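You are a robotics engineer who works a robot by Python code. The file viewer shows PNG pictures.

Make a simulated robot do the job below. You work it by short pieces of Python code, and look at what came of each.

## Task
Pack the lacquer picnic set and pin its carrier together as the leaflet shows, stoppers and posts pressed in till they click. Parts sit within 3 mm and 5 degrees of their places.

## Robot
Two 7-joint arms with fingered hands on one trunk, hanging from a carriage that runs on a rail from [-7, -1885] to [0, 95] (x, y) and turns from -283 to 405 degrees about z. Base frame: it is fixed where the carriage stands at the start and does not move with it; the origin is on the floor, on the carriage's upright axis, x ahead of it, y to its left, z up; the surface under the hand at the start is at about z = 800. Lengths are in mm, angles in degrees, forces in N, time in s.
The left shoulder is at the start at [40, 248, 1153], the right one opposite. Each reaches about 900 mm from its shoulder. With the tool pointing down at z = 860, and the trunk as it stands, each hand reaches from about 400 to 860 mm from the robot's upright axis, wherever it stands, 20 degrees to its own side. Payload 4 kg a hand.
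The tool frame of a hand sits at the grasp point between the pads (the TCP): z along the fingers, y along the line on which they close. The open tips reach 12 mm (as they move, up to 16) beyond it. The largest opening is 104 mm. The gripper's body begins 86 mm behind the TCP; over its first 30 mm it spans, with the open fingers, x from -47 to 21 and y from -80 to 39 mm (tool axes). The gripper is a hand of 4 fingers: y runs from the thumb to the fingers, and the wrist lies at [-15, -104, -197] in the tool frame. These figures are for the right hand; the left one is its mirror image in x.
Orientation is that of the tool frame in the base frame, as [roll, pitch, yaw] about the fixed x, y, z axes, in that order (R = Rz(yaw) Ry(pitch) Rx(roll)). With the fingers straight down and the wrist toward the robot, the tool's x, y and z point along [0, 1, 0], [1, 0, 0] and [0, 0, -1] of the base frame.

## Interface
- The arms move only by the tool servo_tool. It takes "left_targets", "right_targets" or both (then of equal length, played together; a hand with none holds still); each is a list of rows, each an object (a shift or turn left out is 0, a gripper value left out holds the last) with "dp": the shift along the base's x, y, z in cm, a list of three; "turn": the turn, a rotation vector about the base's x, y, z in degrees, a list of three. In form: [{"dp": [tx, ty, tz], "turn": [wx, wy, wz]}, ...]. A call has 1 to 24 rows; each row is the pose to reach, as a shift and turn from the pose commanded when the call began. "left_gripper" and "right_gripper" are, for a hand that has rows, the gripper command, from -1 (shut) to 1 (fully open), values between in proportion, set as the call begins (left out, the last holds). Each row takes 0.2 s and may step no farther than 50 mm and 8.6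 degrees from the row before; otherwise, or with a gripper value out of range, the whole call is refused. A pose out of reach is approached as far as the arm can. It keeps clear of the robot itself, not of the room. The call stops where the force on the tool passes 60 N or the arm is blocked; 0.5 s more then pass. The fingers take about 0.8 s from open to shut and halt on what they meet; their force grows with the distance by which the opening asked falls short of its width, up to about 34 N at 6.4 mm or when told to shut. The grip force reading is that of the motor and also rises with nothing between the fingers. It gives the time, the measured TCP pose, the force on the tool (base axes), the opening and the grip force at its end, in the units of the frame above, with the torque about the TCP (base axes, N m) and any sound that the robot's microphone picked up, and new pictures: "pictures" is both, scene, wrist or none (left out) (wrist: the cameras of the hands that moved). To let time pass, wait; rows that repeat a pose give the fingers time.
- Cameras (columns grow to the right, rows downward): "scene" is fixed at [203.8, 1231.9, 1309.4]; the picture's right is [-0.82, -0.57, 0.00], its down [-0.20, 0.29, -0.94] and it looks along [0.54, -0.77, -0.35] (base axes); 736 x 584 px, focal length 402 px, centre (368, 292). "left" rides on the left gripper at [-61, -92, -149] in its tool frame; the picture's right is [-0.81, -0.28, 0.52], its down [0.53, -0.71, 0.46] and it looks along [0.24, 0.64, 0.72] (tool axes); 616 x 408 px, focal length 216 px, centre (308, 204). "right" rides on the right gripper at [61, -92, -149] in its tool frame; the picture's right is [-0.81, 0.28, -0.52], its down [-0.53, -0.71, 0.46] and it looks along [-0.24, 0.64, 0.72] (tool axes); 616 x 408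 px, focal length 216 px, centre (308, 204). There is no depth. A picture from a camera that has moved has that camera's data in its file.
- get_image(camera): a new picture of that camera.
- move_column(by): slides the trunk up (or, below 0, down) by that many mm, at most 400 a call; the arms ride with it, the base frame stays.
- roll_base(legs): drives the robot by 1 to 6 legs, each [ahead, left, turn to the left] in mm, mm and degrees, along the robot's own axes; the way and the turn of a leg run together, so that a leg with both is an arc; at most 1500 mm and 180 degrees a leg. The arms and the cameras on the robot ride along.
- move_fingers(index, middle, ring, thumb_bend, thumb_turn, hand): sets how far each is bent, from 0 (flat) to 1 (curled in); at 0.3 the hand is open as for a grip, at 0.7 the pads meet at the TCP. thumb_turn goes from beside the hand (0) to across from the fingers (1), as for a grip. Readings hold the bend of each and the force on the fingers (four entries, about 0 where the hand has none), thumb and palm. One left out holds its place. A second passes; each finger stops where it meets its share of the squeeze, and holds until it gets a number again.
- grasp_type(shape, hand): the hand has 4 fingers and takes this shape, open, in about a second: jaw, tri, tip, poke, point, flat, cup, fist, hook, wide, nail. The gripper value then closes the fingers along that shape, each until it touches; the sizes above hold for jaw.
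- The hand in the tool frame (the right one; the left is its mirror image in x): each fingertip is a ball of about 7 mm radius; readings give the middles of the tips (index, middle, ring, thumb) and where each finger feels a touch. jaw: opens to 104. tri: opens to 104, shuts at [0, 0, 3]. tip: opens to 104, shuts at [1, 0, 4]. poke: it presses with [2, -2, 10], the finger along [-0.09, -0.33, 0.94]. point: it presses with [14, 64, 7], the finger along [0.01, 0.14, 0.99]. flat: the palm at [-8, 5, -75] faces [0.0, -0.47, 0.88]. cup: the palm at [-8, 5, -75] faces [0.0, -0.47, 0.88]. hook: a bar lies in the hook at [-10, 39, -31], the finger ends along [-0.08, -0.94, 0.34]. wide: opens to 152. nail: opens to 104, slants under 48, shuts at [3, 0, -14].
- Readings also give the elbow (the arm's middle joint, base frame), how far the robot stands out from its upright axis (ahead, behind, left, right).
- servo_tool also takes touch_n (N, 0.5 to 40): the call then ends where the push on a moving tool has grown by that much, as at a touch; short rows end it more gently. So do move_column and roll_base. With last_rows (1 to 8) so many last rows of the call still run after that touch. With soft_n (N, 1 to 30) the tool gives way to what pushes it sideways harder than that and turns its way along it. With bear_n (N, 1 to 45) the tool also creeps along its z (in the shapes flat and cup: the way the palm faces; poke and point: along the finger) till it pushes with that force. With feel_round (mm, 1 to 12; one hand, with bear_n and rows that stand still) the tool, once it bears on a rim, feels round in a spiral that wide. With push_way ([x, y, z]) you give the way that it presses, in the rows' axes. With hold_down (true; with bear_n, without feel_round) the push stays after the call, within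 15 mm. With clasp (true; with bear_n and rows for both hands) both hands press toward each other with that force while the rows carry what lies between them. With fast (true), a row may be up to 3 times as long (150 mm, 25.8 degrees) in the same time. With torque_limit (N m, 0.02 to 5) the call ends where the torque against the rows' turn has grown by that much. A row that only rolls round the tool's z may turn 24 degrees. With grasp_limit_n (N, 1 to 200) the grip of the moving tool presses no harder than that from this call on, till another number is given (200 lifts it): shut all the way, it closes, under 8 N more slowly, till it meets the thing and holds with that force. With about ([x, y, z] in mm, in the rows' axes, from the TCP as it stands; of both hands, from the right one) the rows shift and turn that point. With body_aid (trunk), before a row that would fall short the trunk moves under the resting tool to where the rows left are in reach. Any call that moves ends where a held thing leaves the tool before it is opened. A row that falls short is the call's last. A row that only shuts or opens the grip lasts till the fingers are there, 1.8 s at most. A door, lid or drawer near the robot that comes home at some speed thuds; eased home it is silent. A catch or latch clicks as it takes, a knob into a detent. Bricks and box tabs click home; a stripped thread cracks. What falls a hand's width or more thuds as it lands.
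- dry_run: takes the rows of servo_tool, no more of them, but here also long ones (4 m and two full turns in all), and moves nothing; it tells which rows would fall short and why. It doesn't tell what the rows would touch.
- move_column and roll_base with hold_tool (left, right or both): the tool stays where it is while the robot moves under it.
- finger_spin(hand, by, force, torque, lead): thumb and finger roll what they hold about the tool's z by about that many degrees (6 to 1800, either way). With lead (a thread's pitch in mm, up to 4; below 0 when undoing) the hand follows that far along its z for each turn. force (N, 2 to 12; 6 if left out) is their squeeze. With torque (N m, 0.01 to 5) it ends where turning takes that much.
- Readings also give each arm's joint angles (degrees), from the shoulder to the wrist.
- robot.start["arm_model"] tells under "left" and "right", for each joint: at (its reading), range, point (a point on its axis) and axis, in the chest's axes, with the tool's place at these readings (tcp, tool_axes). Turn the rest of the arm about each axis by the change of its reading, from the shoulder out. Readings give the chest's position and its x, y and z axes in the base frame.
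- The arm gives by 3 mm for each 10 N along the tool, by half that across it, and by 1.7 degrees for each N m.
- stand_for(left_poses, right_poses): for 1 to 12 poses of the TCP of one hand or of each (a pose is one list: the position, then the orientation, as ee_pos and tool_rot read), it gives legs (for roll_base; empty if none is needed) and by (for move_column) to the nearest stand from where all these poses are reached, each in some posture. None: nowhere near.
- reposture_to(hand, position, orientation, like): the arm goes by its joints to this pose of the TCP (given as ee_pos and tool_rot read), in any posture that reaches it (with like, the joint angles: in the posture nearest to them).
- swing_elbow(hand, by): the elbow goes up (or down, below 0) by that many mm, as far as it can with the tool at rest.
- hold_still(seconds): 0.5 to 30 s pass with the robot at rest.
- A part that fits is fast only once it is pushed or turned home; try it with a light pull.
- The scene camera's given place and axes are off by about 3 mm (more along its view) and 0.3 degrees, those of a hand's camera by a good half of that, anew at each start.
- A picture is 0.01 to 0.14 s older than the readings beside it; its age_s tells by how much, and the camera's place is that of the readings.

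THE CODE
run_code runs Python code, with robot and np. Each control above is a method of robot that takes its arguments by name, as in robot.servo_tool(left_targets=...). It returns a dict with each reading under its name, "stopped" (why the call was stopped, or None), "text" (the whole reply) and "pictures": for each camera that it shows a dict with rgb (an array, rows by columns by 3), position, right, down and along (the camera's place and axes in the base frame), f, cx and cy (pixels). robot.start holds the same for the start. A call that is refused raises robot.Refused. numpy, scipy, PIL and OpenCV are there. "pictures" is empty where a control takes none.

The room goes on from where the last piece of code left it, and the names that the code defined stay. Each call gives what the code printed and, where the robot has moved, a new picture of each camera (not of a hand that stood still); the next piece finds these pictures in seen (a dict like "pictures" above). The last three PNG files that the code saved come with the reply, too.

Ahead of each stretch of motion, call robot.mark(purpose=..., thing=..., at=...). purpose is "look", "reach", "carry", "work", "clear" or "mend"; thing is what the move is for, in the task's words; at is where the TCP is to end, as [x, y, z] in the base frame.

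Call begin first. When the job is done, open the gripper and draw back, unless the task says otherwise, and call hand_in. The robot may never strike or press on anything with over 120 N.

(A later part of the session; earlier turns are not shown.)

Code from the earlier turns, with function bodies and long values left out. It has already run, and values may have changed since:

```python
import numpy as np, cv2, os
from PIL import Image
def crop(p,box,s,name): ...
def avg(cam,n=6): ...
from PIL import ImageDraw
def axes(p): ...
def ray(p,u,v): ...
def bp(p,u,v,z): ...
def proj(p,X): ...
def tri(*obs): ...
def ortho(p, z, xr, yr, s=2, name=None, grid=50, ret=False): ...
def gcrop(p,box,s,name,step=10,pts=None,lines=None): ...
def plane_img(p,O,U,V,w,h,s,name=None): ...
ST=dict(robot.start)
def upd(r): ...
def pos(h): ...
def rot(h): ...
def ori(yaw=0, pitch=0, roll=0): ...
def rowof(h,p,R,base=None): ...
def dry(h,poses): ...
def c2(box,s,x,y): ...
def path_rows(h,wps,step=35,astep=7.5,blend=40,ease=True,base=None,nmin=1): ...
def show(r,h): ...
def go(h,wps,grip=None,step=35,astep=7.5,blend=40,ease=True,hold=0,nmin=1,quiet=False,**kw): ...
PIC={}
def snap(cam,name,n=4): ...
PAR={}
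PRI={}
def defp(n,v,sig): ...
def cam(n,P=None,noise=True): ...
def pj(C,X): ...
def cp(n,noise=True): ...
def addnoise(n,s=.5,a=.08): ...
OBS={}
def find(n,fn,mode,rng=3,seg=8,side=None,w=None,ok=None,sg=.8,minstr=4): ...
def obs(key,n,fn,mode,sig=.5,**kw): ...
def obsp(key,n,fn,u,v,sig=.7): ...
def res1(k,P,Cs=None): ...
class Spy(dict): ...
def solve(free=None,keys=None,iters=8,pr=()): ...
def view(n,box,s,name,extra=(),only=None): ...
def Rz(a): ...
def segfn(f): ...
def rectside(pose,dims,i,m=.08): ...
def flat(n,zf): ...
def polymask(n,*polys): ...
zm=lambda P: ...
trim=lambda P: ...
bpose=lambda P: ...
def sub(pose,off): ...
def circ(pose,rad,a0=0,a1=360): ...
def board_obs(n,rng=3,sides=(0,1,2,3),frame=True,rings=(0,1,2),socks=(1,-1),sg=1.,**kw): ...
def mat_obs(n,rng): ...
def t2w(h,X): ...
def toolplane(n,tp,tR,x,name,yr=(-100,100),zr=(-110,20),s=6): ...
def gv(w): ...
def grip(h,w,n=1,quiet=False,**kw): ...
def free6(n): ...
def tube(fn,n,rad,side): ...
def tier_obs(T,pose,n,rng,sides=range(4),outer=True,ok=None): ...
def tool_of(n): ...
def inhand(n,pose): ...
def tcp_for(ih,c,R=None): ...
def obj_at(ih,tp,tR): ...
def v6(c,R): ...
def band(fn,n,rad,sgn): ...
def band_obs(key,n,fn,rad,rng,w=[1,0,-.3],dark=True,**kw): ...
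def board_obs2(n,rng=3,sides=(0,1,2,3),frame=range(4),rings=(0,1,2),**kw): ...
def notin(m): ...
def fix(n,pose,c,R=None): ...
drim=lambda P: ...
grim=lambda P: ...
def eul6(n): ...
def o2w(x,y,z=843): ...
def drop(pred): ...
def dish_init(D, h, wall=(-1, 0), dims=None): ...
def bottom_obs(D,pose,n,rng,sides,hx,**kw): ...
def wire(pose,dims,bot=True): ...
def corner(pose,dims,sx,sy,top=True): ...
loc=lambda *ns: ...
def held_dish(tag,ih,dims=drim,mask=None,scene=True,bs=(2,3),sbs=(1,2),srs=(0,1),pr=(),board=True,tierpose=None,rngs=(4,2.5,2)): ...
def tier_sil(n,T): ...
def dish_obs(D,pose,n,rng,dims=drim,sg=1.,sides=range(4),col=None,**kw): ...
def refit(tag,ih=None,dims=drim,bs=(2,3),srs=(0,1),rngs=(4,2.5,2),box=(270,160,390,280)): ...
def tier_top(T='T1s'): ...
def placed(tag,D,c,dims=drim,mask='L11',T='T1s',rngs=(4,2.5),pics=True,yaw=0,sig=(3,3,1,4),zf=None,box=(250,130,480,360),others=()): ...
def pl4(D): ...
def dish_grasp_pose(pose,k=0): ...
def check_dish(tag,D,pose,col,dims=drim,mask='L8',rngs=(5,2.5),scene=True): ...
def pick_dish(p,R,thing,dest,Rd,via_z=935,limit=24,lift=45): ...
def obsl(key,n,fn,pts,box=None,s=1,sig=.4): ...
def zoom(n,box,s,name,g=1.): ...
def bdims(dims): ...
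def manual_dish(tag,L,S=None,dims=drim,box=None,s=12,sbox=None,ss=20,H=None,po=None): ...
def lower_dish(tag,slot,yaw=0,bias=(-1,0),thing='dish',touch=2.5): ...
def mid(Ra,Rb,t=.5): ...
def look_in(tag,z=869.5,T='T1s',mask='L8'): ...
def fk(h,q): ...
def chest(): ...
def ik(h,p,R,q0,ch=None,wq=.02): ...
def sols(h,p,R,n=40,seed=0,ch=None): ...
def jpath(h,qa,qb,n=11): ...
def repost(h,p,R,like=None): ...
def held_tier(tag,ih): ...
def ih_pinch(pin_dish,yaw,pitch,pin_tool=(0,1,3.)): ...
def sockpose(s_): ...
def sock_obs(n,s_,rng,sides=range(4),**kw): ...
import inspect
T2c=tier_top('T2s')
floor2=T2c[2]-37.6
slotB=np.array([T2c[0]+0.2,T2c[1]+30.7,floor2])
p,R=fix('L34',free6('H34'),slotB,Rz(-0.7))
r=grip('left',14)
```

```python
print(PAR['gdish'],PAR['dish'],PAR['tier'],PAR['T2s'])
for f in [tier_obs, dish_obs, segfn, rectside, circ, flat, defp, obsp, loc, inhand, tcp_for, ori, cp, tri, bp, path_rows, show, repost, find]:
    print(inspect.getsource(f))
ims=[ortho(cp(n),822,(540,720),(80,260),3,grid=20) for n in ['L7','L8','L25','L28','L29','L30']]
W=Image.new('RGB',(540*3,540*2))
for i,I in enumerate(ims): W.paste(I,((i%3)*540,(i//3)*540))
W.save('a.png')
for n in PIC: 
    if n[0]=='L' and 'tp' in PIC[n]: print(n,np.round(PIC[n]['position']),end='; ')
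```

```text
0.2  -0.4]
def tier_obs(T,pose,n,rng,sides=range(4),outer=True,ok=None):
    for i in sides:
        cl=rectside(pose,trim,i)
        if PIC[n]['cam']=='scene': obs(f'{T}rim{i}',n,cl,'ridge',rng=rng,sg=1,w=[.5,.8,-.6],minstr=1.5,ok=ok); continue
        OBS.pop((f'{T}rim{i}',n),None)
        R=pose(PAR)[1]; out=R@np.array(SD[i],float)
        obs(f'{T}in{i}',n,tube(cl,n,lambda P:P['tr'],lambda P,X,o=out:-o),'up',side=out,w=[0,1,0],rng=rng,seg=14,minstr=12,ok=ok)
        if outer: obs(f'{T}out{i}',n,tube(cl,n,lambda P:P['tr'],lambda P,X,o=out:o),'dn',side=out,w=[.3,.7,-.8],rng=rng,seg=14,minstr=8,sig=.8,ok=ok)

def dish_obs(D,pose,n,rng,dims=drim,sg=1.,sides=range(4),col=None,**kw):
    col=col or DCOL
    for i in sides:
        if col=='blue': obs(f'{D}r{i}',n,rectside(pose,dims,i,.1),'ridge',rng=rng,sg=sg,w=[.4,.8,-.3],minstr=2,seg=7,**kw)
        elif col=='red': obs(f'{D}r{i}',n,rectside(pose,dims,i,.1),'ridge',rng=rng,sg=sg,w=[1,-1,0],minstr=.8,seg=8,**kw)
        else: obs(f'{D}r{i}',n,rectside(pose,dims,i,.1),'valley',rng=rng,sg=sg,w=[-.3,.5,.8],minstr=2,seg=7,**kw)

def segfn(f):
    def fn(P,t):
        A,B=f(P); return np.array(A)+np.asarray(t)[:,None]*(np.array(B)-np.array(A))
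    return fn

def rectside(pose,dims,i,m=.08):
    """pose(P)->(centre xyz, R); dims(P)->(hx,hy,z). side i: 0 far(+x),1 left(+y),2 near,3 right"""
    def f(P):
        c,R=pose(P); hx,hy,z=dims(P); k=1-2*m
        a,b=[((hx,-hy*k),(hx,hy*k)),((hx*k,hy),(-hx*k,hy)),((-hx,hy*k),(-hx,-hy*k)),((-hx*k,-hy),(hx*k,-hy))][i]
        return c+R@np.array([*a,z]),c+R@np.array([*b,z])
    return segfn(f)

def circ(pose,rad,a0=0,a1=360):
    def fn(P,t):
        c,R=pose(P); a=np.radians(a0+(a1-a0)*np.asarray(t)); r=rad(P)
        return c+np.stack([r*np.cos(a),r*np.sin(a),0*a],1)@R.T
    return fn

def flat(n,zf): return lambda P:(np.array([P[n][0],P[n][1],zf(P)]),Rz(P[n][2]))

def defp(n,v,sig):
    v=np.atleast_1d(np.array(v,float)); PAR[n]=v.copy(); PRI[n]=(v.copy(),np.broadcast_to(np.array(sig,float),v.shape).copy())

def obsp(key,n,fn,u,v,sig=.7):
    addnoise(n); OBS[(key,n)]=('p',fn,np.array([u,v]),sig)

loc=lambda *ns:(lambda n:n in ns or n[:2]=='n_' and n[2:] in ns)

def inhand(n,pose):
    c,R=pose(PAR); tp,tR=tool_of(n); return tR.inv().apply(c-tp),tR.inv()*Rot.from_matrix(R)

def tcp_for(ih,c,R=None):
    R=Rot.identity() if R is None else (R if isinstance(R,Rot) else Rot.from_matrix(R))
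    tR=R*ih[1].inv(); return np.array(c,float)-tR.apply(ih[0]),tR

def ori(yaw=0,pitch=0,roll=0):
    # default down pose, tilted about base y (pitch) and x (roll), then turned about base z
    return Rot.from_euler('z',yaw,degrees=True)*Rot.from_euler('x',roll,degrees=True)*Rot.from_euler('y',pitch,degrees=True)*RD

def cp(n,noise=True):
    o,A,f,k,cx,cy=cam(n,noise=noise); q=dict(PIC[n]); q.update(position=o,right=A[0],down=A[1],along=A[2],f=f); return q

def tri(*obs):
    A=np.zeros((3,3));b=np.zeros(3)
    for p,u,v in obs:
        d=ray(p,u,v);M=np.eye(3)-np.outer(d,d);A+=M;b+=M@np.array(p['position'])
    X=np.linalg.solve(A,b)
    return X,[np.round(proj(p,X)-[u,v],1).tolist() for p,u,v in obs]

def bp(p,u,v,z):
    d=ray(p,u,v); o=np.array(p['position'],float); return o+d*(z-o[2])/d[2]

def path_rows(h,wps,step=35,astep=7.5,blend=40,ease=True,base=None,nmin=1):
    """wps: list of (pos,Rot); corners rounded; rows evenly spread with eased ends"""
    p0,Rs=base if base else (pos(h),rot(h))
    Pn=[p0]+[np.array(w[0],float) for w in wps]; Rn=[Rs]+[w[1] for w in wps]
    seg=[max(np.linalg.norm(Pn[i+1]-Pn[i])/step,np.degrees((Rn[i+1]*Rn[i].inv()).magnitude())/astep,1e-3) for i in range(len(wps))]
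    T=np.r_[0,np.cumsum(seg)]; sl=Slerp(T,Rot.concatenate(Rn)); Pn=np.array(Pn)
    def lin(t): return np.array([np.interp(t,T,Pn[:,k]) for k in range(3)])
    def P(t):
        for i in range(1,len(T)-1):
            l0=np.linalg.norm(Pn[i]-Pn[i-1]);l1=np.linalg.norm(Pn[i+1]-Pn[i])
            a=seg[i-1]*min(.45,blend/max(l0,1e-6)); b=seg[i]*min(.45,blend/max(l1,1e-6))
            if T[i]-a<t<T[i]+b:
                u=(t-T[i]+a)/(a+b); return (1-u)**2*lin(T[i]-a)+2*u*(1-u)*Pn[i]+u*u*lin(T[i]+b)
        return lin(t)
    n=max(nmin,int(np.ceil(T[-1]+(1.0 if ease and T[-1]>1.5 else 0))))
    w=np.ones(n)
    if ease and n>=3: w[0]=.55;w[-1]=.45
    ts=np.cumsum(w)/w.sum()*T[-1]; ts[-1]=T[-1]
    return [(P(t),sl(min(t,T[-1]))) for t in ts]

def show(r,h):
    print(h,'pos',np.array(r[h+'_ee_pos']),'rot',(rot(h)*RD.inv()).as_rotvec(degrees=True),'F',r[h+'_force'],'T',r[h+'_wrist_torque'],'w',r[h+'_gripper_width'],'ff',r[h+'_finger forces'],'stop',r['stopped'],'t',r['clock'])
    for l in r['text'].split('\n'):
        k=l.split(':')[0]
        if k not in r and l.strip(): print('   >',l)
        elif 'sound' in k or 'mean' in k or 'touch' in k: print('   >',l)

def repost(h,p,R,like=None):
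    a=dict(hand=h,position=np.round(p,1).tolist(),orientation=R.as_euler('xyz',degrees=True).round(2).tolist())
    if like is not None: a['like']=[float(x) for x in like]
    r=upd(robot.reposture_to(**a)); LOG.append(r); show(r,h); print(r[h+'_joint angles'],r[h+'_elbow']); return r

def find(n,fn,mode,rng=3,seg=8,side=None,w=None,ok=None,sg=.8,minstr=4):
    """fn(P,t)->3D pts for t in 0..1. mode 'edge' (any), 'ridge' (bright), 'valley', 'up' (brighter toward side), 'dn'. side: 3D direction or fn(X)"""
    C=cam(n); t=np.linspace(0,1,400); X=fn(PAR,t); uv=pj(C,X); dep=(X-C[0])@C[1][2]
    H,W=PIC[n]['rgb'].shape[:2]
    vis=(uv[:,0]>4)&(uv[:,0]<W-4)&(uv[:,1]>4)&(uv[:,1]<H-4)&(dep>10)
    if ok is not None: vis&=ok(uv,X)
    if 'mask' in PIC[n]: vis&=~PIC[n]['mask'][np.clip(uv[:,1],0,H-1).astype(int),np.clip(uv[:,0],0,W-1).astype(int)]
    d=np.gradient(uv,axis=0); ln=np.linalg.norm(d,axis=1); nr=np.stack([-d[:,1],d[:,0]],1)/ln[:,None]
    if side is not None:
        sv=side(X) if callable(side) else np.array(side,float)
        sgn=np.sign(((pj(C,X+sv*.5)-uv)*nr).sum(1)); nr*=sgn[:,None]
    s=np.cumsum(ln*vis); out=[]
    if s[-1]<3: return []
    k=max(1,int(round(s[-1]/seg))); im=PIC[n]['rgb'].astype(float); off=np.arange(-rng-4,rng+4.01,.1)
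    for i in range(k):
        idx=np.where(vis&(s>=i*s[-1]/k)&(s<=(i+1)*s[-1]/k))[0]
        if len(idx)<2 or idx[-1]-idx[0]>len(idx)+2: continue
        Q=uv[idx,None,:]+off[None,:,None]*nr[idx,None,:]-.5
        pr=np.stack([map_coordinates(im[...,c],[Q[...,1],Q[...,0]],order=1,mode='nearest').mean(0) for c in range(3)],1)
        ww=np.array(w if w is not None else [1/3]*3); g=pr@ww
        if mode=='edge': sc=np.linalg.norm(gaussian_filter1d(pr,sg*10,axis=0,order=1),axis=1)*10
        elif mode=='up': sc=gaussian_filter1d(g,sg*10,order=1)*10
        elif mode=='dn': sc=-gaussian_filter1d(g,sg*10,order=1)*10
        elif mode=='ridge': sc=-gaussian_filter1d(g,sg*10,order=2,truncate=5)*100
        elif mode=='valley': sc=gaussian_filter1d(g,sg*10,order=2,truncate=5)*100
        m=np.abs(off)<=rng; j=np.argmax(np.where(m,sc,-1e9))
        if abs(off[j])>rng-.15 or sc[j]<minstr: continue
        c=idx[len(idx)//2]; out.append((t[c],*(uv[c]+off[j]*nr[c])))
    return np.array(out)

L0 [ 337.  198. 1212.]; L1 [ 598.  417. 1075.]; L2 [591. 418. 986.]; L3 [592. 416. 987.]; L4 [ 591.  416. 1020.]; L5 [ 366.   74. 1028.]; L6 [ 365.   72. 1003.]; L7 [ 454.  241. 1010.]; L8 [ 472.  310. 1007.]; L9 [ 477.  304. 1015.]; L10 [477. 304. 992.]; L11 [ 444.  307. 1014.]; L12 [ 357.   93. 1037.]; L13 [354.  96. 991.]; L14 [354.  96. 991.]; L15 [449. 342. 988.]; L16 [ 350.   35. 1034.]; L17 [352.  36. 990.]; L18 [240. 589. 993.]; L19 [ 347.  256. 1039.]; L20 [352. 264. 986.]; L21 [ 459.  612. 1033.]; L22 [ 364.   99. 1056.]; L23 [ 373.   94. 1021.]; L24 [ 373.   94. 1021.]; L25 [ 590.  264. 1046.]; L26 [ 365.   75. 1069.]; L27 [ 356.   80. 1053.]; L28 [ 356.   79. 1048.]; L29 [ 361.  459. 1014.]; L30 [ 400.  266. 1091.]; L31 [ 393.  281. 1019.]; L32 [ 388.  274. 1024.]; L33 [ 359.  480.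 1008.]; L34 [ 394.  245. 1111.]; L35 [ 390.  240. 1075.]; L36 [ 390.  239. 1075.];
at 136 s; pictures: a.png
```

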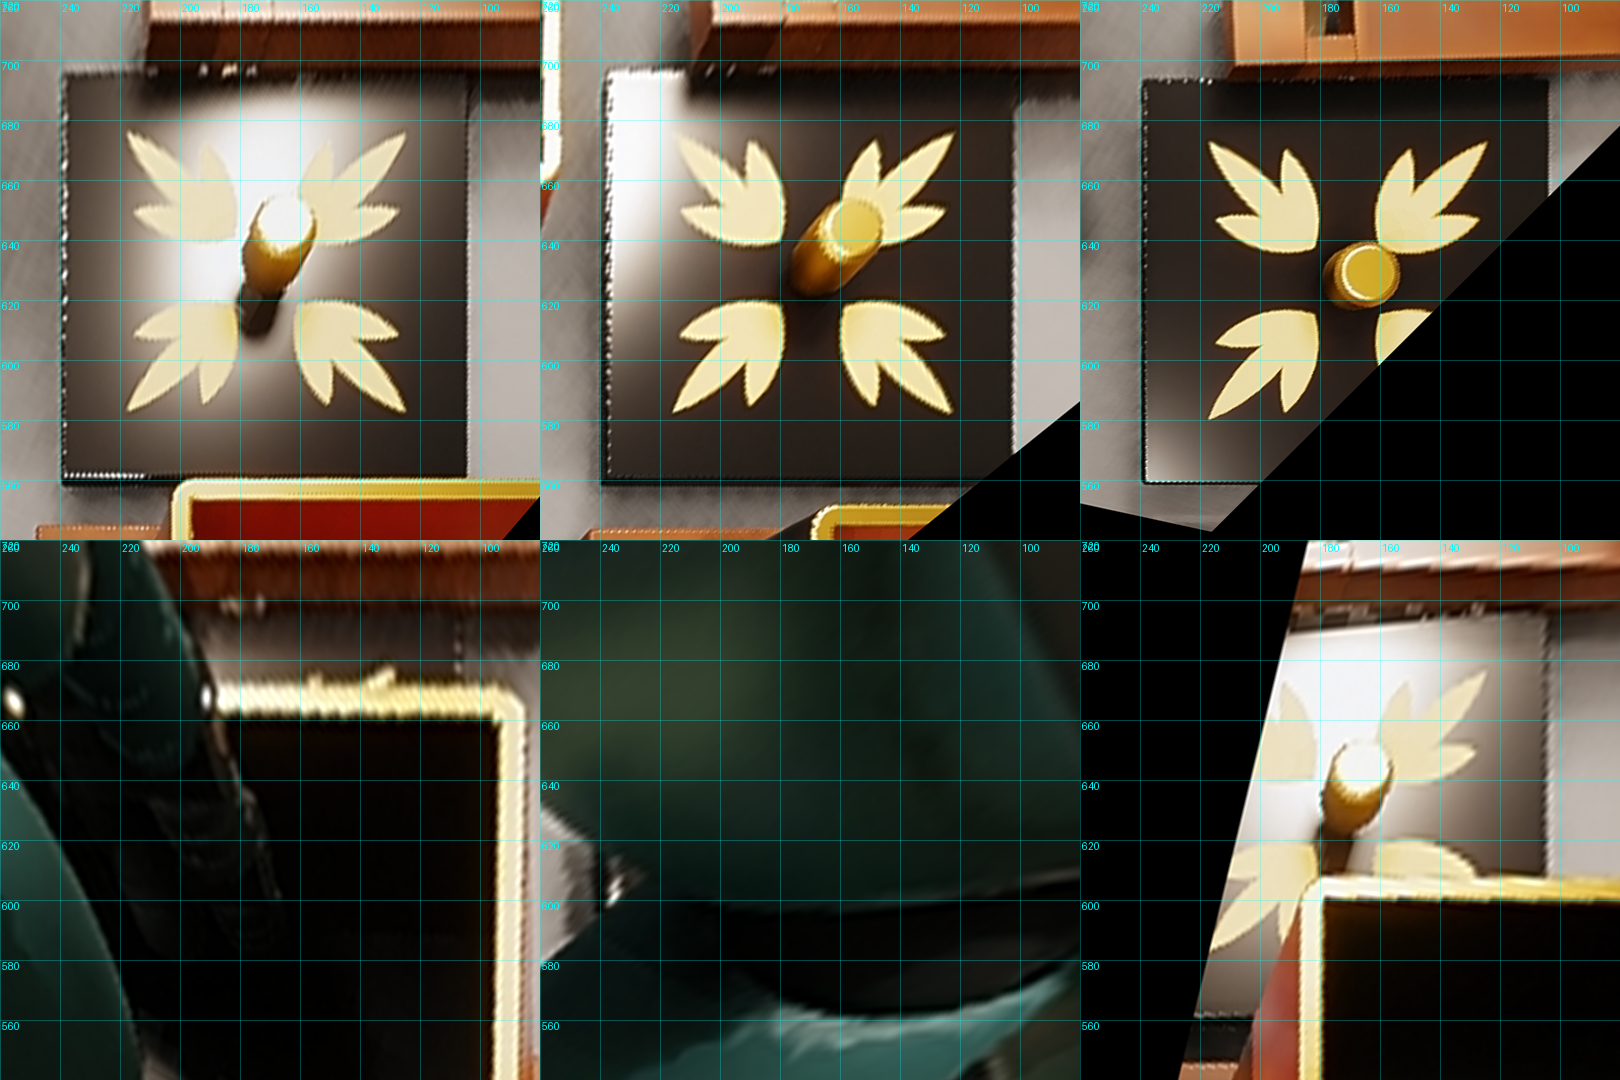

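```python
print(PAR['gdish'],PAR['dish'],PAR['tier'],PAR['T2s'])
def tiles(items,file,cols=3,sz=500):
    rows=(len(items)+cols-1)//cols; W=Image.new('RGB',(sz*cols,sz*rows))
    for i,(n,X,hw) in enumerate(items):
        C=cam(n); uv=pj(C,np.array([X],float))[0]; dep=(np.array(X)-C[0])@C[1][2]; h=max(6,hw*C[2]/dep)
        box=[int(round(uv[0]-h)),int(round(uv[1]-h))]; box+= [box[0]+int(2*h),box[1]+int(2*h)]
        I=Image.fromarray(PIC[n]['rgb']).crop(box).resize((sz,sz),Image.BICUBIC); d=ImageDraw.Draw(I); d.text((4,4),f'{n} {box} s={sz/(box[2]-box[0]):.3f}',fill=(0,255,255))
        W.paste(I,((i%cols)*sz,(i//cols)*sz)); print(n,box,sz/(box[2]-box[0]))
    W.save(file)
tiles([(n,(626,172,833),30) for n in ['L7','L8','L9','L15','L25','L31','L33','L20','L36']],'a.png')
```

```text
[59.  28.5] [28.4 25.5] [64.6 48.4] [459.8 150.  877.8   0.   -0.2  -0.4]
L7 [395, 91, 455, 151] 8.333333333333334
L8 [432, 62, 496, 126] 7.8125
L9 [448, 68, 514, 134] 7.575757575757576
L15 [858, -14, 997, 125] 3.597122302158273
L25 [516, 195, 600, 279] 5.9523809523809526
L31 [206, 345, 259, 398] 9.433962264150944
L33 [186, 186, 218, 218] 15.625
L20 [157, 310, 208, 361] 9.803921568627452
L36 [221, 315, 266, 360] 11.11111111111111
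at 136 s; pictures: a.png
```

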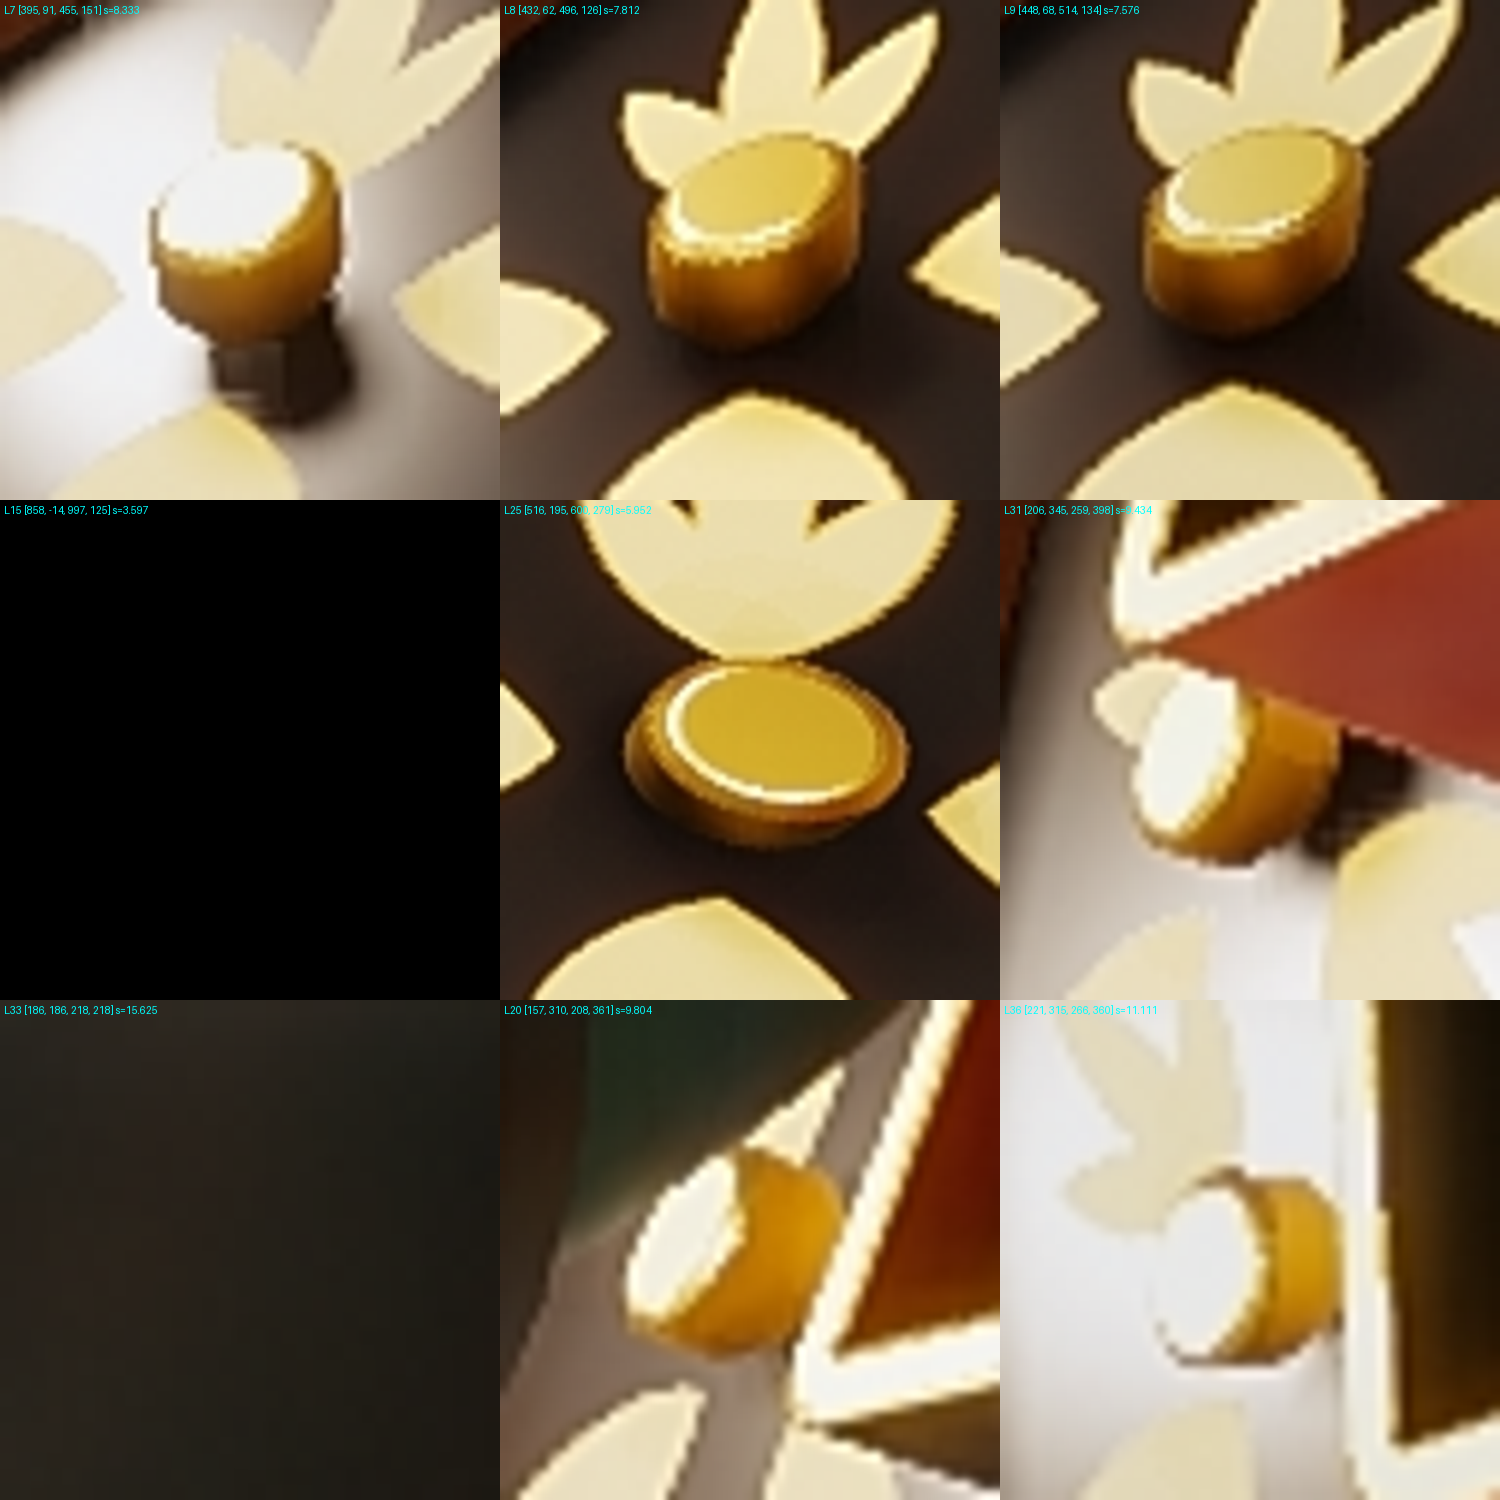

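```python
from scipy.ndimage import gaussian_filter1d
defp('LID',[626.3,172,825.3,0,0,0],[5,5,5,.001,.001,3])
def mk_template():
    c,R=free6('LID')(PAR); s=8; acc=0
    for n in ['L8','L9']:
        g=(np.arange(60*s)+.5)/s; A,B=np.meshgrid(g,g,indexing='ij')
        for k in [1,2]:
            X=c+np.stack([A,B,0*A],-1)@(R@Rz(90*k)).T
            uv=(pj(cam(n),X.reshape(-1,3))-.5).reshape(A.shape+(2,)).astype(np.float32)
            acc=acc+cv2.remap(PIC[n]['rgb'],uv[...,0],uv[...,1],cv2.INTER_CUBIC)[...,1].astype(float)/4
    cs,_=cv2.findContours((acc>140).astype(np.uint8),cv2.RETR_EXTERNAL,cv2.CHAIN_APPROX_NONE)
    cs=max(cs,key=len)[:,0,::-1].astype(float); cs=(gaussian_filter1d(cs,3,axis=0,mode='wrap')+.5)/s
    Image.fromarray(acc.astype(np.uint8)).save('b.png')
    return cs
LEAF=mk_template()
def leaf(pose,k):
    def fn(P,t):
        c,R=pose(P); i=np.asarray(t)*len(LEAF); L_=np.vstack([LEAF,LEAF[:1]])
        q=np.stack([np.interp(i,np.arange(len(L_)),L_[:,0]),np.interp(i,np.arange(len(L_)),L_[:,1]),0*i],1)
        return c+q@(R@Rz(90*k)).T
    return fn
def lid_obs(name,n,rng,ks=range(4),ok=None):
    for k in ks: obs(f'{name}leaf{k}',n,leaf(free6(name),k),'edge',rng=rng,seg=4,minstr=10,ok=ok,sig=.6)
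for it,rng in enumerate([3,2,1.5]):
    for n in ['L7','L8','L9','L25']: lid_obs('LID',n,rng)
    solve(free=loc('LID'),keys=[k for k in OBS if k[0].startswith('LID')],pr=['LID'])
    LEAF=mk_template()
view('L8',(380,0,616,200),5,'a.png',only='LID')
ortho(cp('L25'),PAR['LID'][2],(545,725),(90,270),5,'c.png',grid=10)
```

```text
LID [625.57 172.61 826.39  -0.     0.    -0.39] +- [0.05 0.05 0.08 0.   0.   0.03]
bad []
LID [625.5  172.67 826.53  -0.    -0.    -0.64] +- [0.05 0.05 0.08 0.   0.   0.03]
bad []
LID [625.48 172.7  826.57  -0.    -0.    -0.88] +- [0.05 0.05 0.08 0.   0.   0.03]
bad []
at 136 s; pictures: b.png, a.png, c.png
```

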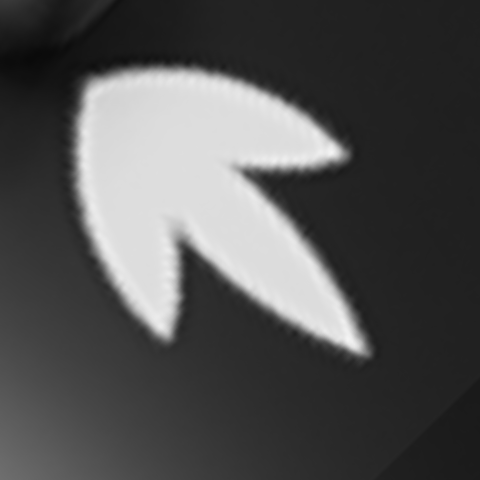

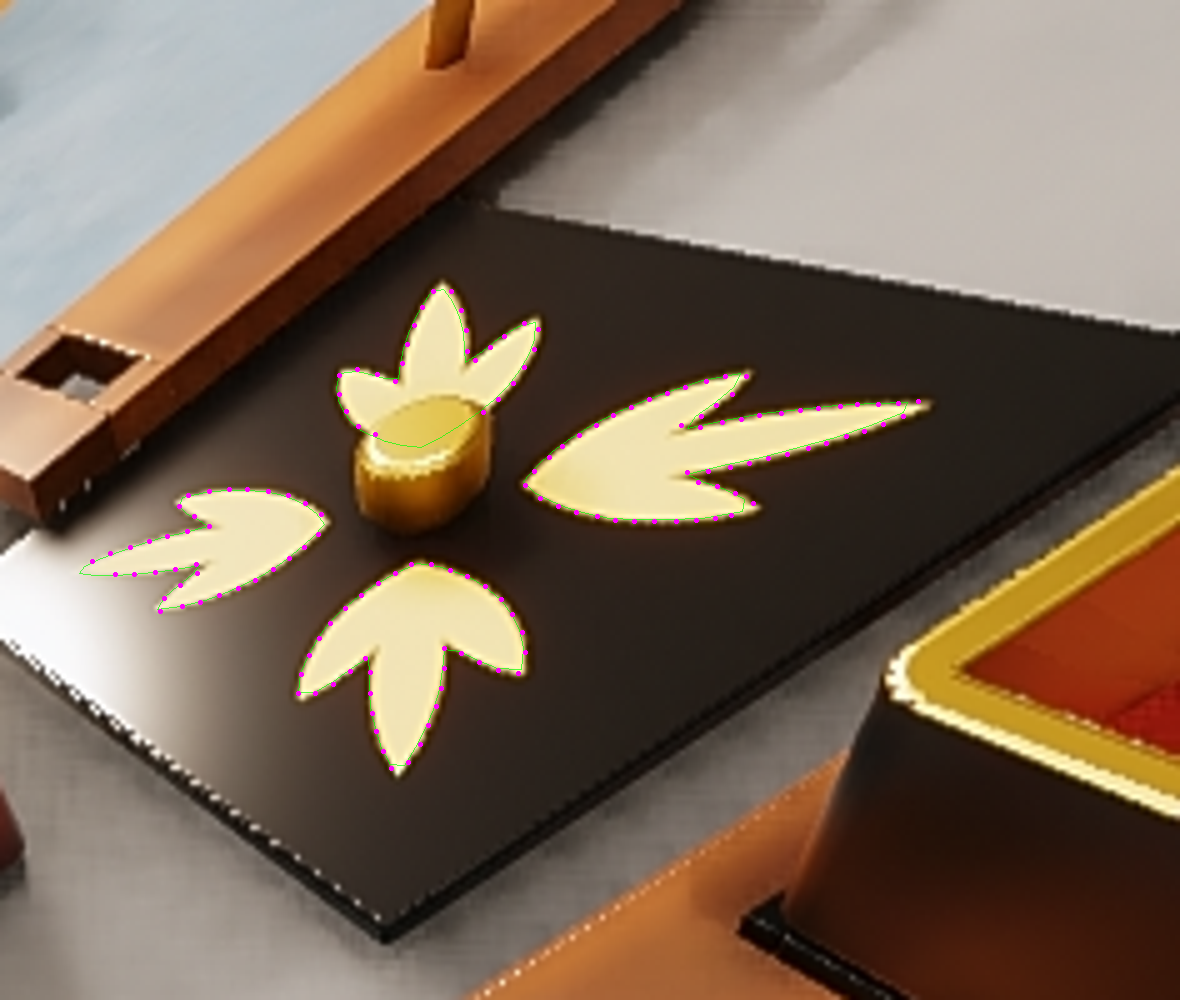

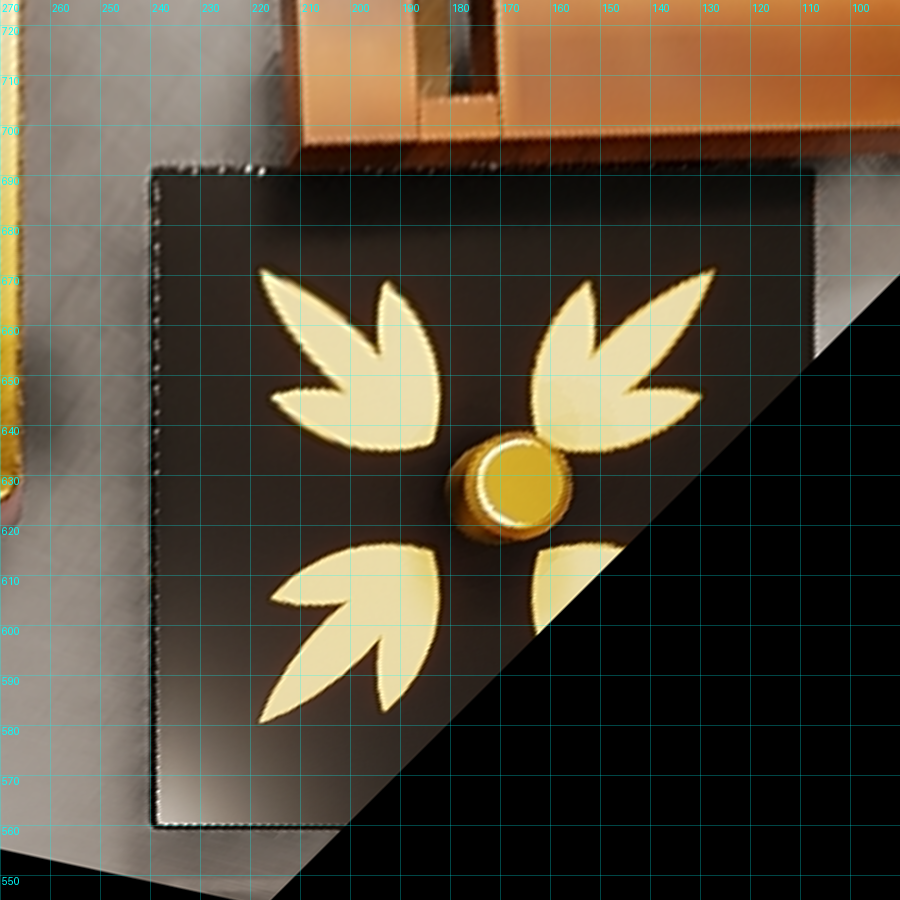

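```python
PAR['LID'][5]=0; PRI['LID'][0][5]=0; LEAF=mk_template()
for n in ['L7','L8','L9','L25']: lid_obs('LID',n,2)
solve(free=loc('LID'),keys=[k for k in OBS if k[0].startswith('LID')],pr=['LID'])
tiles([(n,(712,190,828),48) for n in ['L7','L8','L25','L1','L4','L36']],'a.png',sz=600)
```

```text
LID [625.51 172.67 826.51  -0.    -0.    -0.23] +- [0.05 0.05 0.08 0.   0.   0.03]
bad []
L7 [338, 60, 413, 135] 8.0
L8 [354, 46, 431, 123] 7.792207792207792
L25 [402, 130, 497, 225] 6.315789473684211
L1 [566, 54, 671, 159] 5.714285714285714
L4 [582, -21, 711, 108] 4.651162790697675
L36 [167, 337, 235, 405] 8.823529411764707
at 136 s; pictures: b.png, a.png
```

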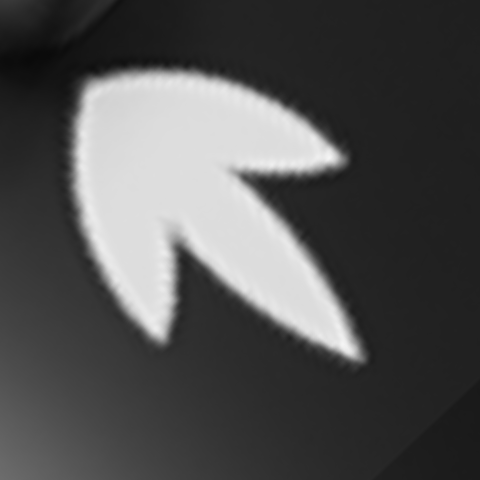

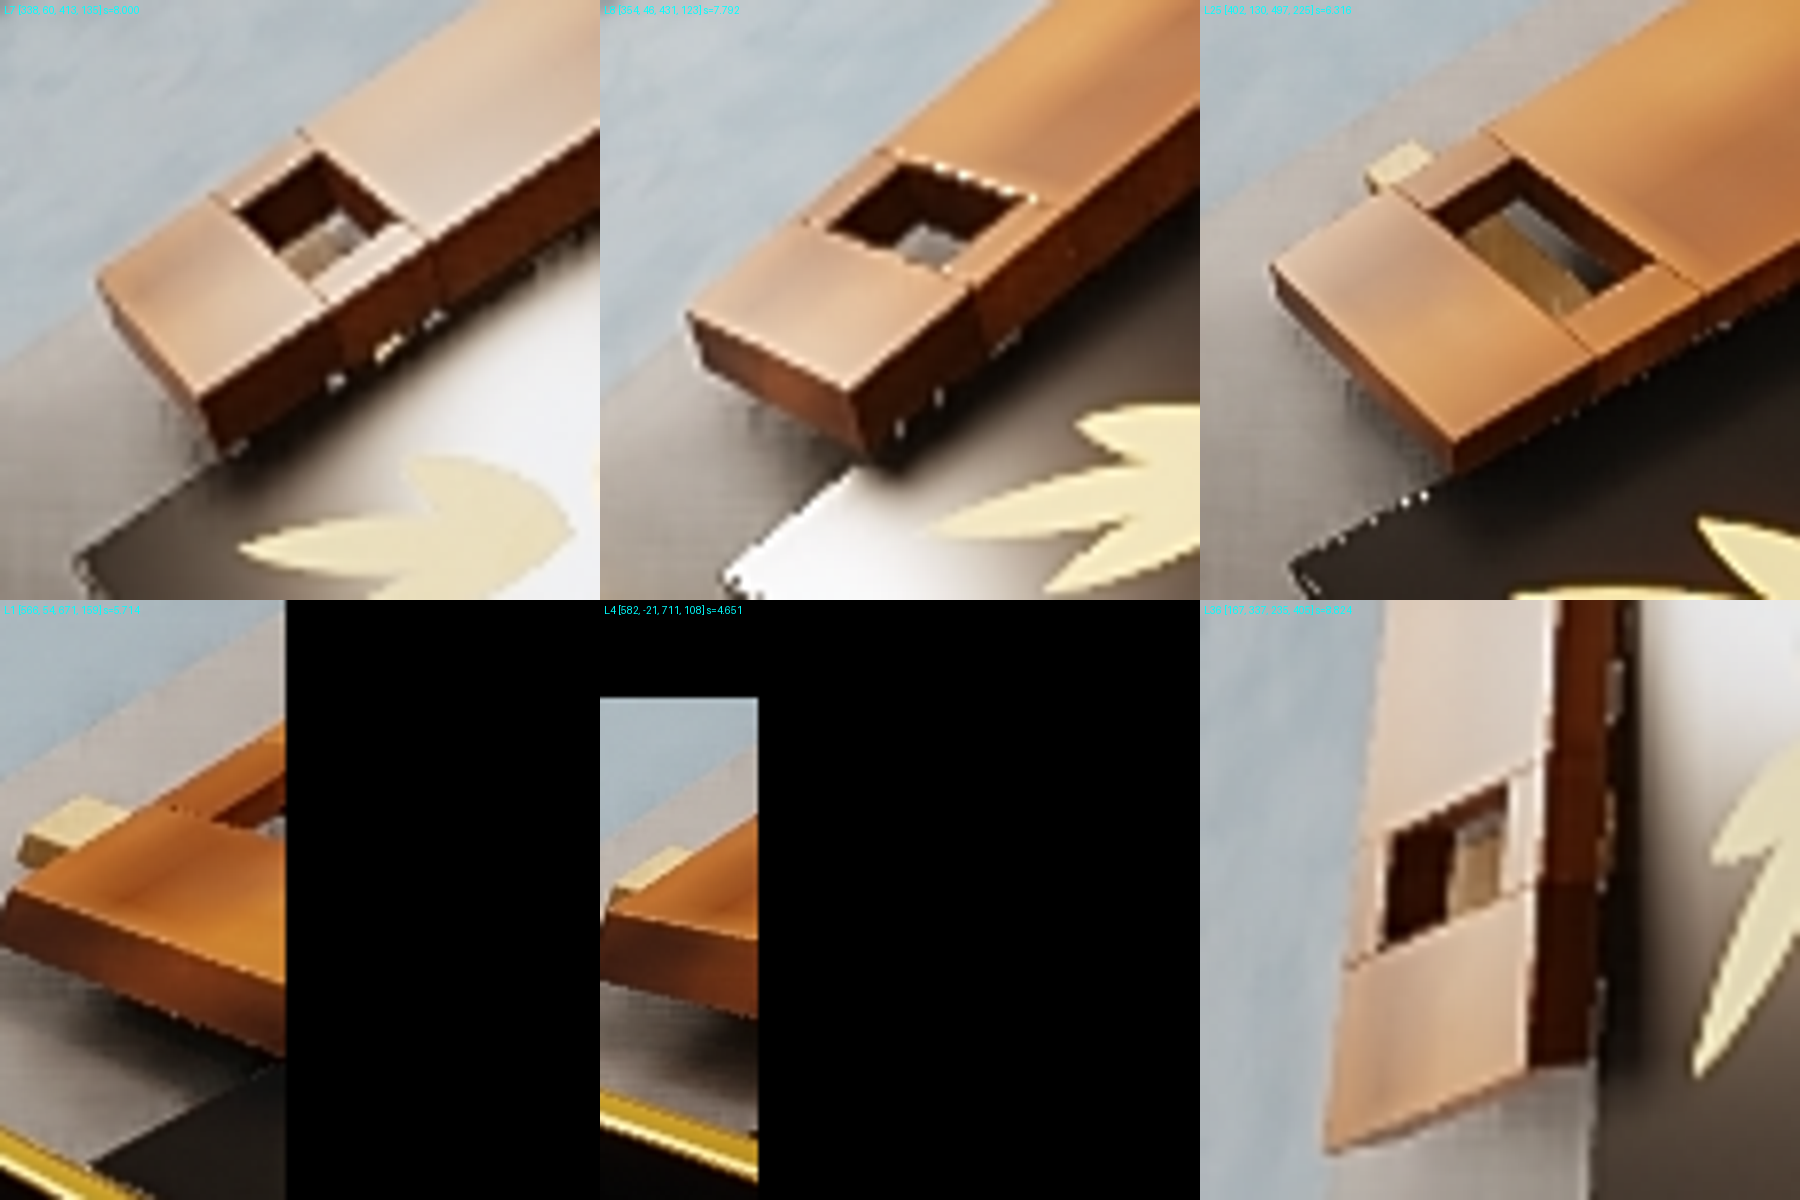

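```python
BX={'L7':(338,60,8.,0,0),'L8':(354,46,7.792,600,0),'L25':(402,130,6.3158,1200,0),'L1':(566,54,5.714,0,600),'L4':(582,-21,4.651,600,600),'L36':(167,337,8.8235,1200,600)}
def T3(**kw):
    o=[]
    for n,(u,v) in kw.items():
        a,b,s,ox,oy=BX[n]; o.append((cp(n),a+(u-ox)/s,b+(v-oy)/s))
    X,e=tri(*o); print(np.round(X,1),e); return X
T3(L7=(203,397),L8=(848,392),L25=(1455,443),L36=(1528,1068))
T3(L7=(97,282),L8=(688,313),L25=(1270,265),L1=(10,890),L4=(612,908),L36=(1326,1152))
T3(L7=(218,452),L8=(866,455),L25=(1455,472),L36=(1592,1062))
print('mortise')
T3(L7=(232,212),L8=(826,230),L25=(1429,213),L36=(1384,948))
T3(L7=(319,150),L8=(897,164),L25=(1513,156),L36=(1392,830))
T3(L7=(399,220),L8=(1026,199),L25=(1660,260),L36=(1510,782))
T3(L7=(306,286),L8=(941,273),L25=(1562,318),L36=(1502,898))
defp('knob',[16,8.2,10.5],[5,3,3])
kt=circ(lambda P:(free6('LID')(P)[0]+[0,0,P['knob'][0]],np.eye(3)),lambda P:P['knob'][1])
for rng in (4,2):
    for n in ['L8','L9','L25']: obs('knobtop',n,kt,'ridge',rng=rng,seg=4,minstr=3)
    solve(free=loc('knob'),keys=[k for k in OBS if k[0]=='knobtop'],pr=['knob'])
c=PAR['LID'][:3]; a=np.linspace(0,2*np.pi,60); cir=lambda c,r:np.array(c)+np.stack([r*np.cos(a),r*np.sin(a),0*a],1)
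view('L8',(432,62,496,126),12,'a.png',only='knob',extra=[cir(c,10.3),cir(c+[0,0,PAR['knob'][0]-1.5],10.3)])
```

```text
[690.1 212.1 838.7] [[-0.5, 0.0], [0.1, 0.2], [0.1, -0.0], [0.0, -0.4]]
[733.9 214.  838.5] [[-0.2, -0.6], [-0.5, 0.3], [0.2, -0.1], [0.7, -0.0], [-0.7, 1.1], [0.1, -0.5]]
[691.  212.6 827.3] [[0.2, 0.1], [-0.5, 0.0], [-0.1, 0.5], [-0.1, -0.5]]
mortise
[726.4 191.6 838.5] [[0.2, -0.1], [-0.2, 0.3], [-0.0, 0.3], [-0.3, -0.0]]
[728.7 176.3 837.5] [[-0.1, -0.1], [0.3, 0.2], [0.0, -0.2], [-0.1, 0.2]]
[699.  175.8 839. ] [[0.1, -0.3], [-0.4, 0.3], [-0.1, 0.6], [-0.1, -0.4]]
[698.7 190.6 838.8] [[0.3, -0.5], [-0.4, 0.2], [-0.4, 0.8], [-0.0, -0.4]]
knob [17.66  8.31 10.5 ] +- [0.13 0.07 3.  ]
bad [('knobtop', 'L8', -0.38, 1.27), ('knobtop', 'L9', 0.2, 1.15), ('knobtop', 'L25', 0.11, 1.59)]
knob [17.69  8.24 10.5 ] +- [0.11 0.06 3.  ]
bad []
at 136 s; pictures: a.png
```

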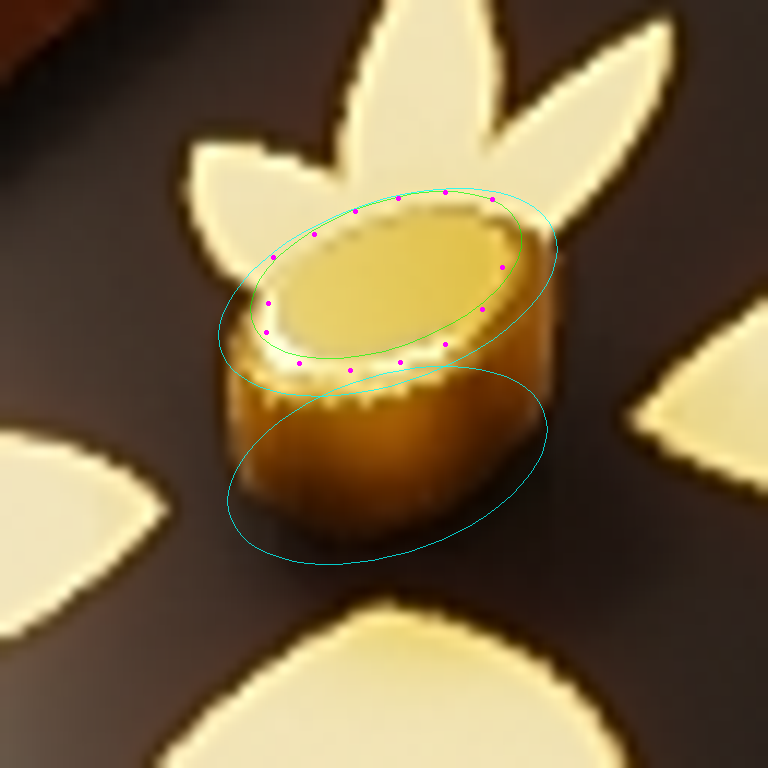

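```python
Rl=ori(-80)
kn=PAR['LID'][:3].copy()
p0=pos('left')
wps=[(p0+[0,0,28],rot('left')),((560,165,958),Rl),((kn[0],kn[1],925),Rl),((kn[0],kn[1],868),Rl)]
print(ST['left_elbow'],ST['left_joint angles'])
print(dry('left',wps+[((kn[0],kn[1],838),Rl)]))
```

```text
[214.3, 457.4, 967.8] [37.6, 42.3, -30.1, 112.8, 84.7, -88.7, -37.0]
every row is in reach
left fingertips at the last pose, as now bent (base frame): [[620.0, 158.0, 834.0], [638.0, 160.0, 835.0], [650.0, 184.0, 894.0], [624.0, 188.0, 835.0]]
at 136 s; pictures: scene
```

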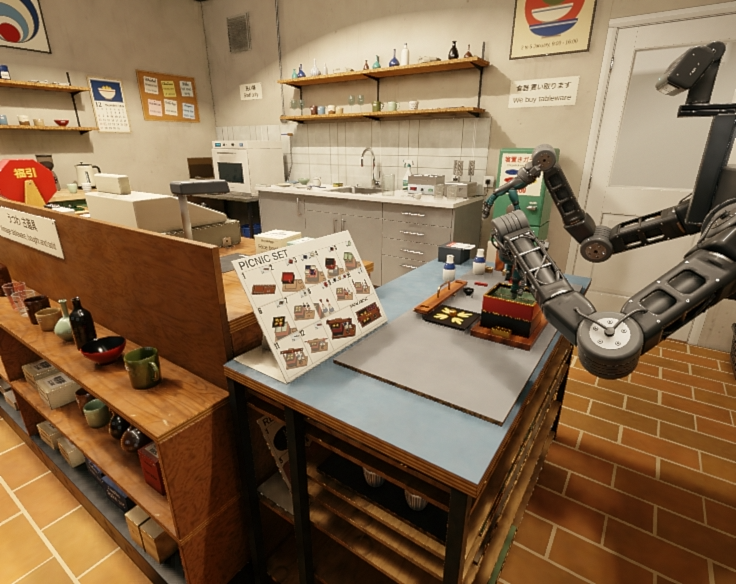

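```python
robot.mark(purpose='reach',thing='lid',at=[float(kn[0]),float(kn[1]),838.5])
r=go('left',wps,grip=gv(42),step=30,blend=25)
snap('left','L37');snap('scene','S37'); PIC['L37']['mask']=PIC['L29']['mask']
lid_obs('LID','L37',3); solve(free=loc('L37'),keys=[k for k in OBS if k[1]=='L37'],pr=['n_L37'])
view('L37',(150,100,550,408),3,'a.png')
print(r['left_fingertips'])
```

```text
left pos [626.7 174.6 868.2] rot [  0.3   0.2 -80.1] F [0.5, -0.9, 0.3] T [0.03, 0.0, 0.02] w 41.8 ff [0.1, 0.0, 0.0, 0.1, 0.0, 0.0] stop None t 138.7
n_L37 [ 0.67  0.14  0.04  0.01 -0.01 -0.02] +- [0.15 0.17 0.37 0.08 0.08 0.07]
bad [('LIDleaf0', 'L37', 1.45, 1.63)]
[[-9.6, 27.8, 3.4], [8.2, 27.5, 2.3], [25.2, -6.8, -55.4], [-0.1, -29.0, 3.0]]
at 139 s; pictures: scene, left, a.png
```

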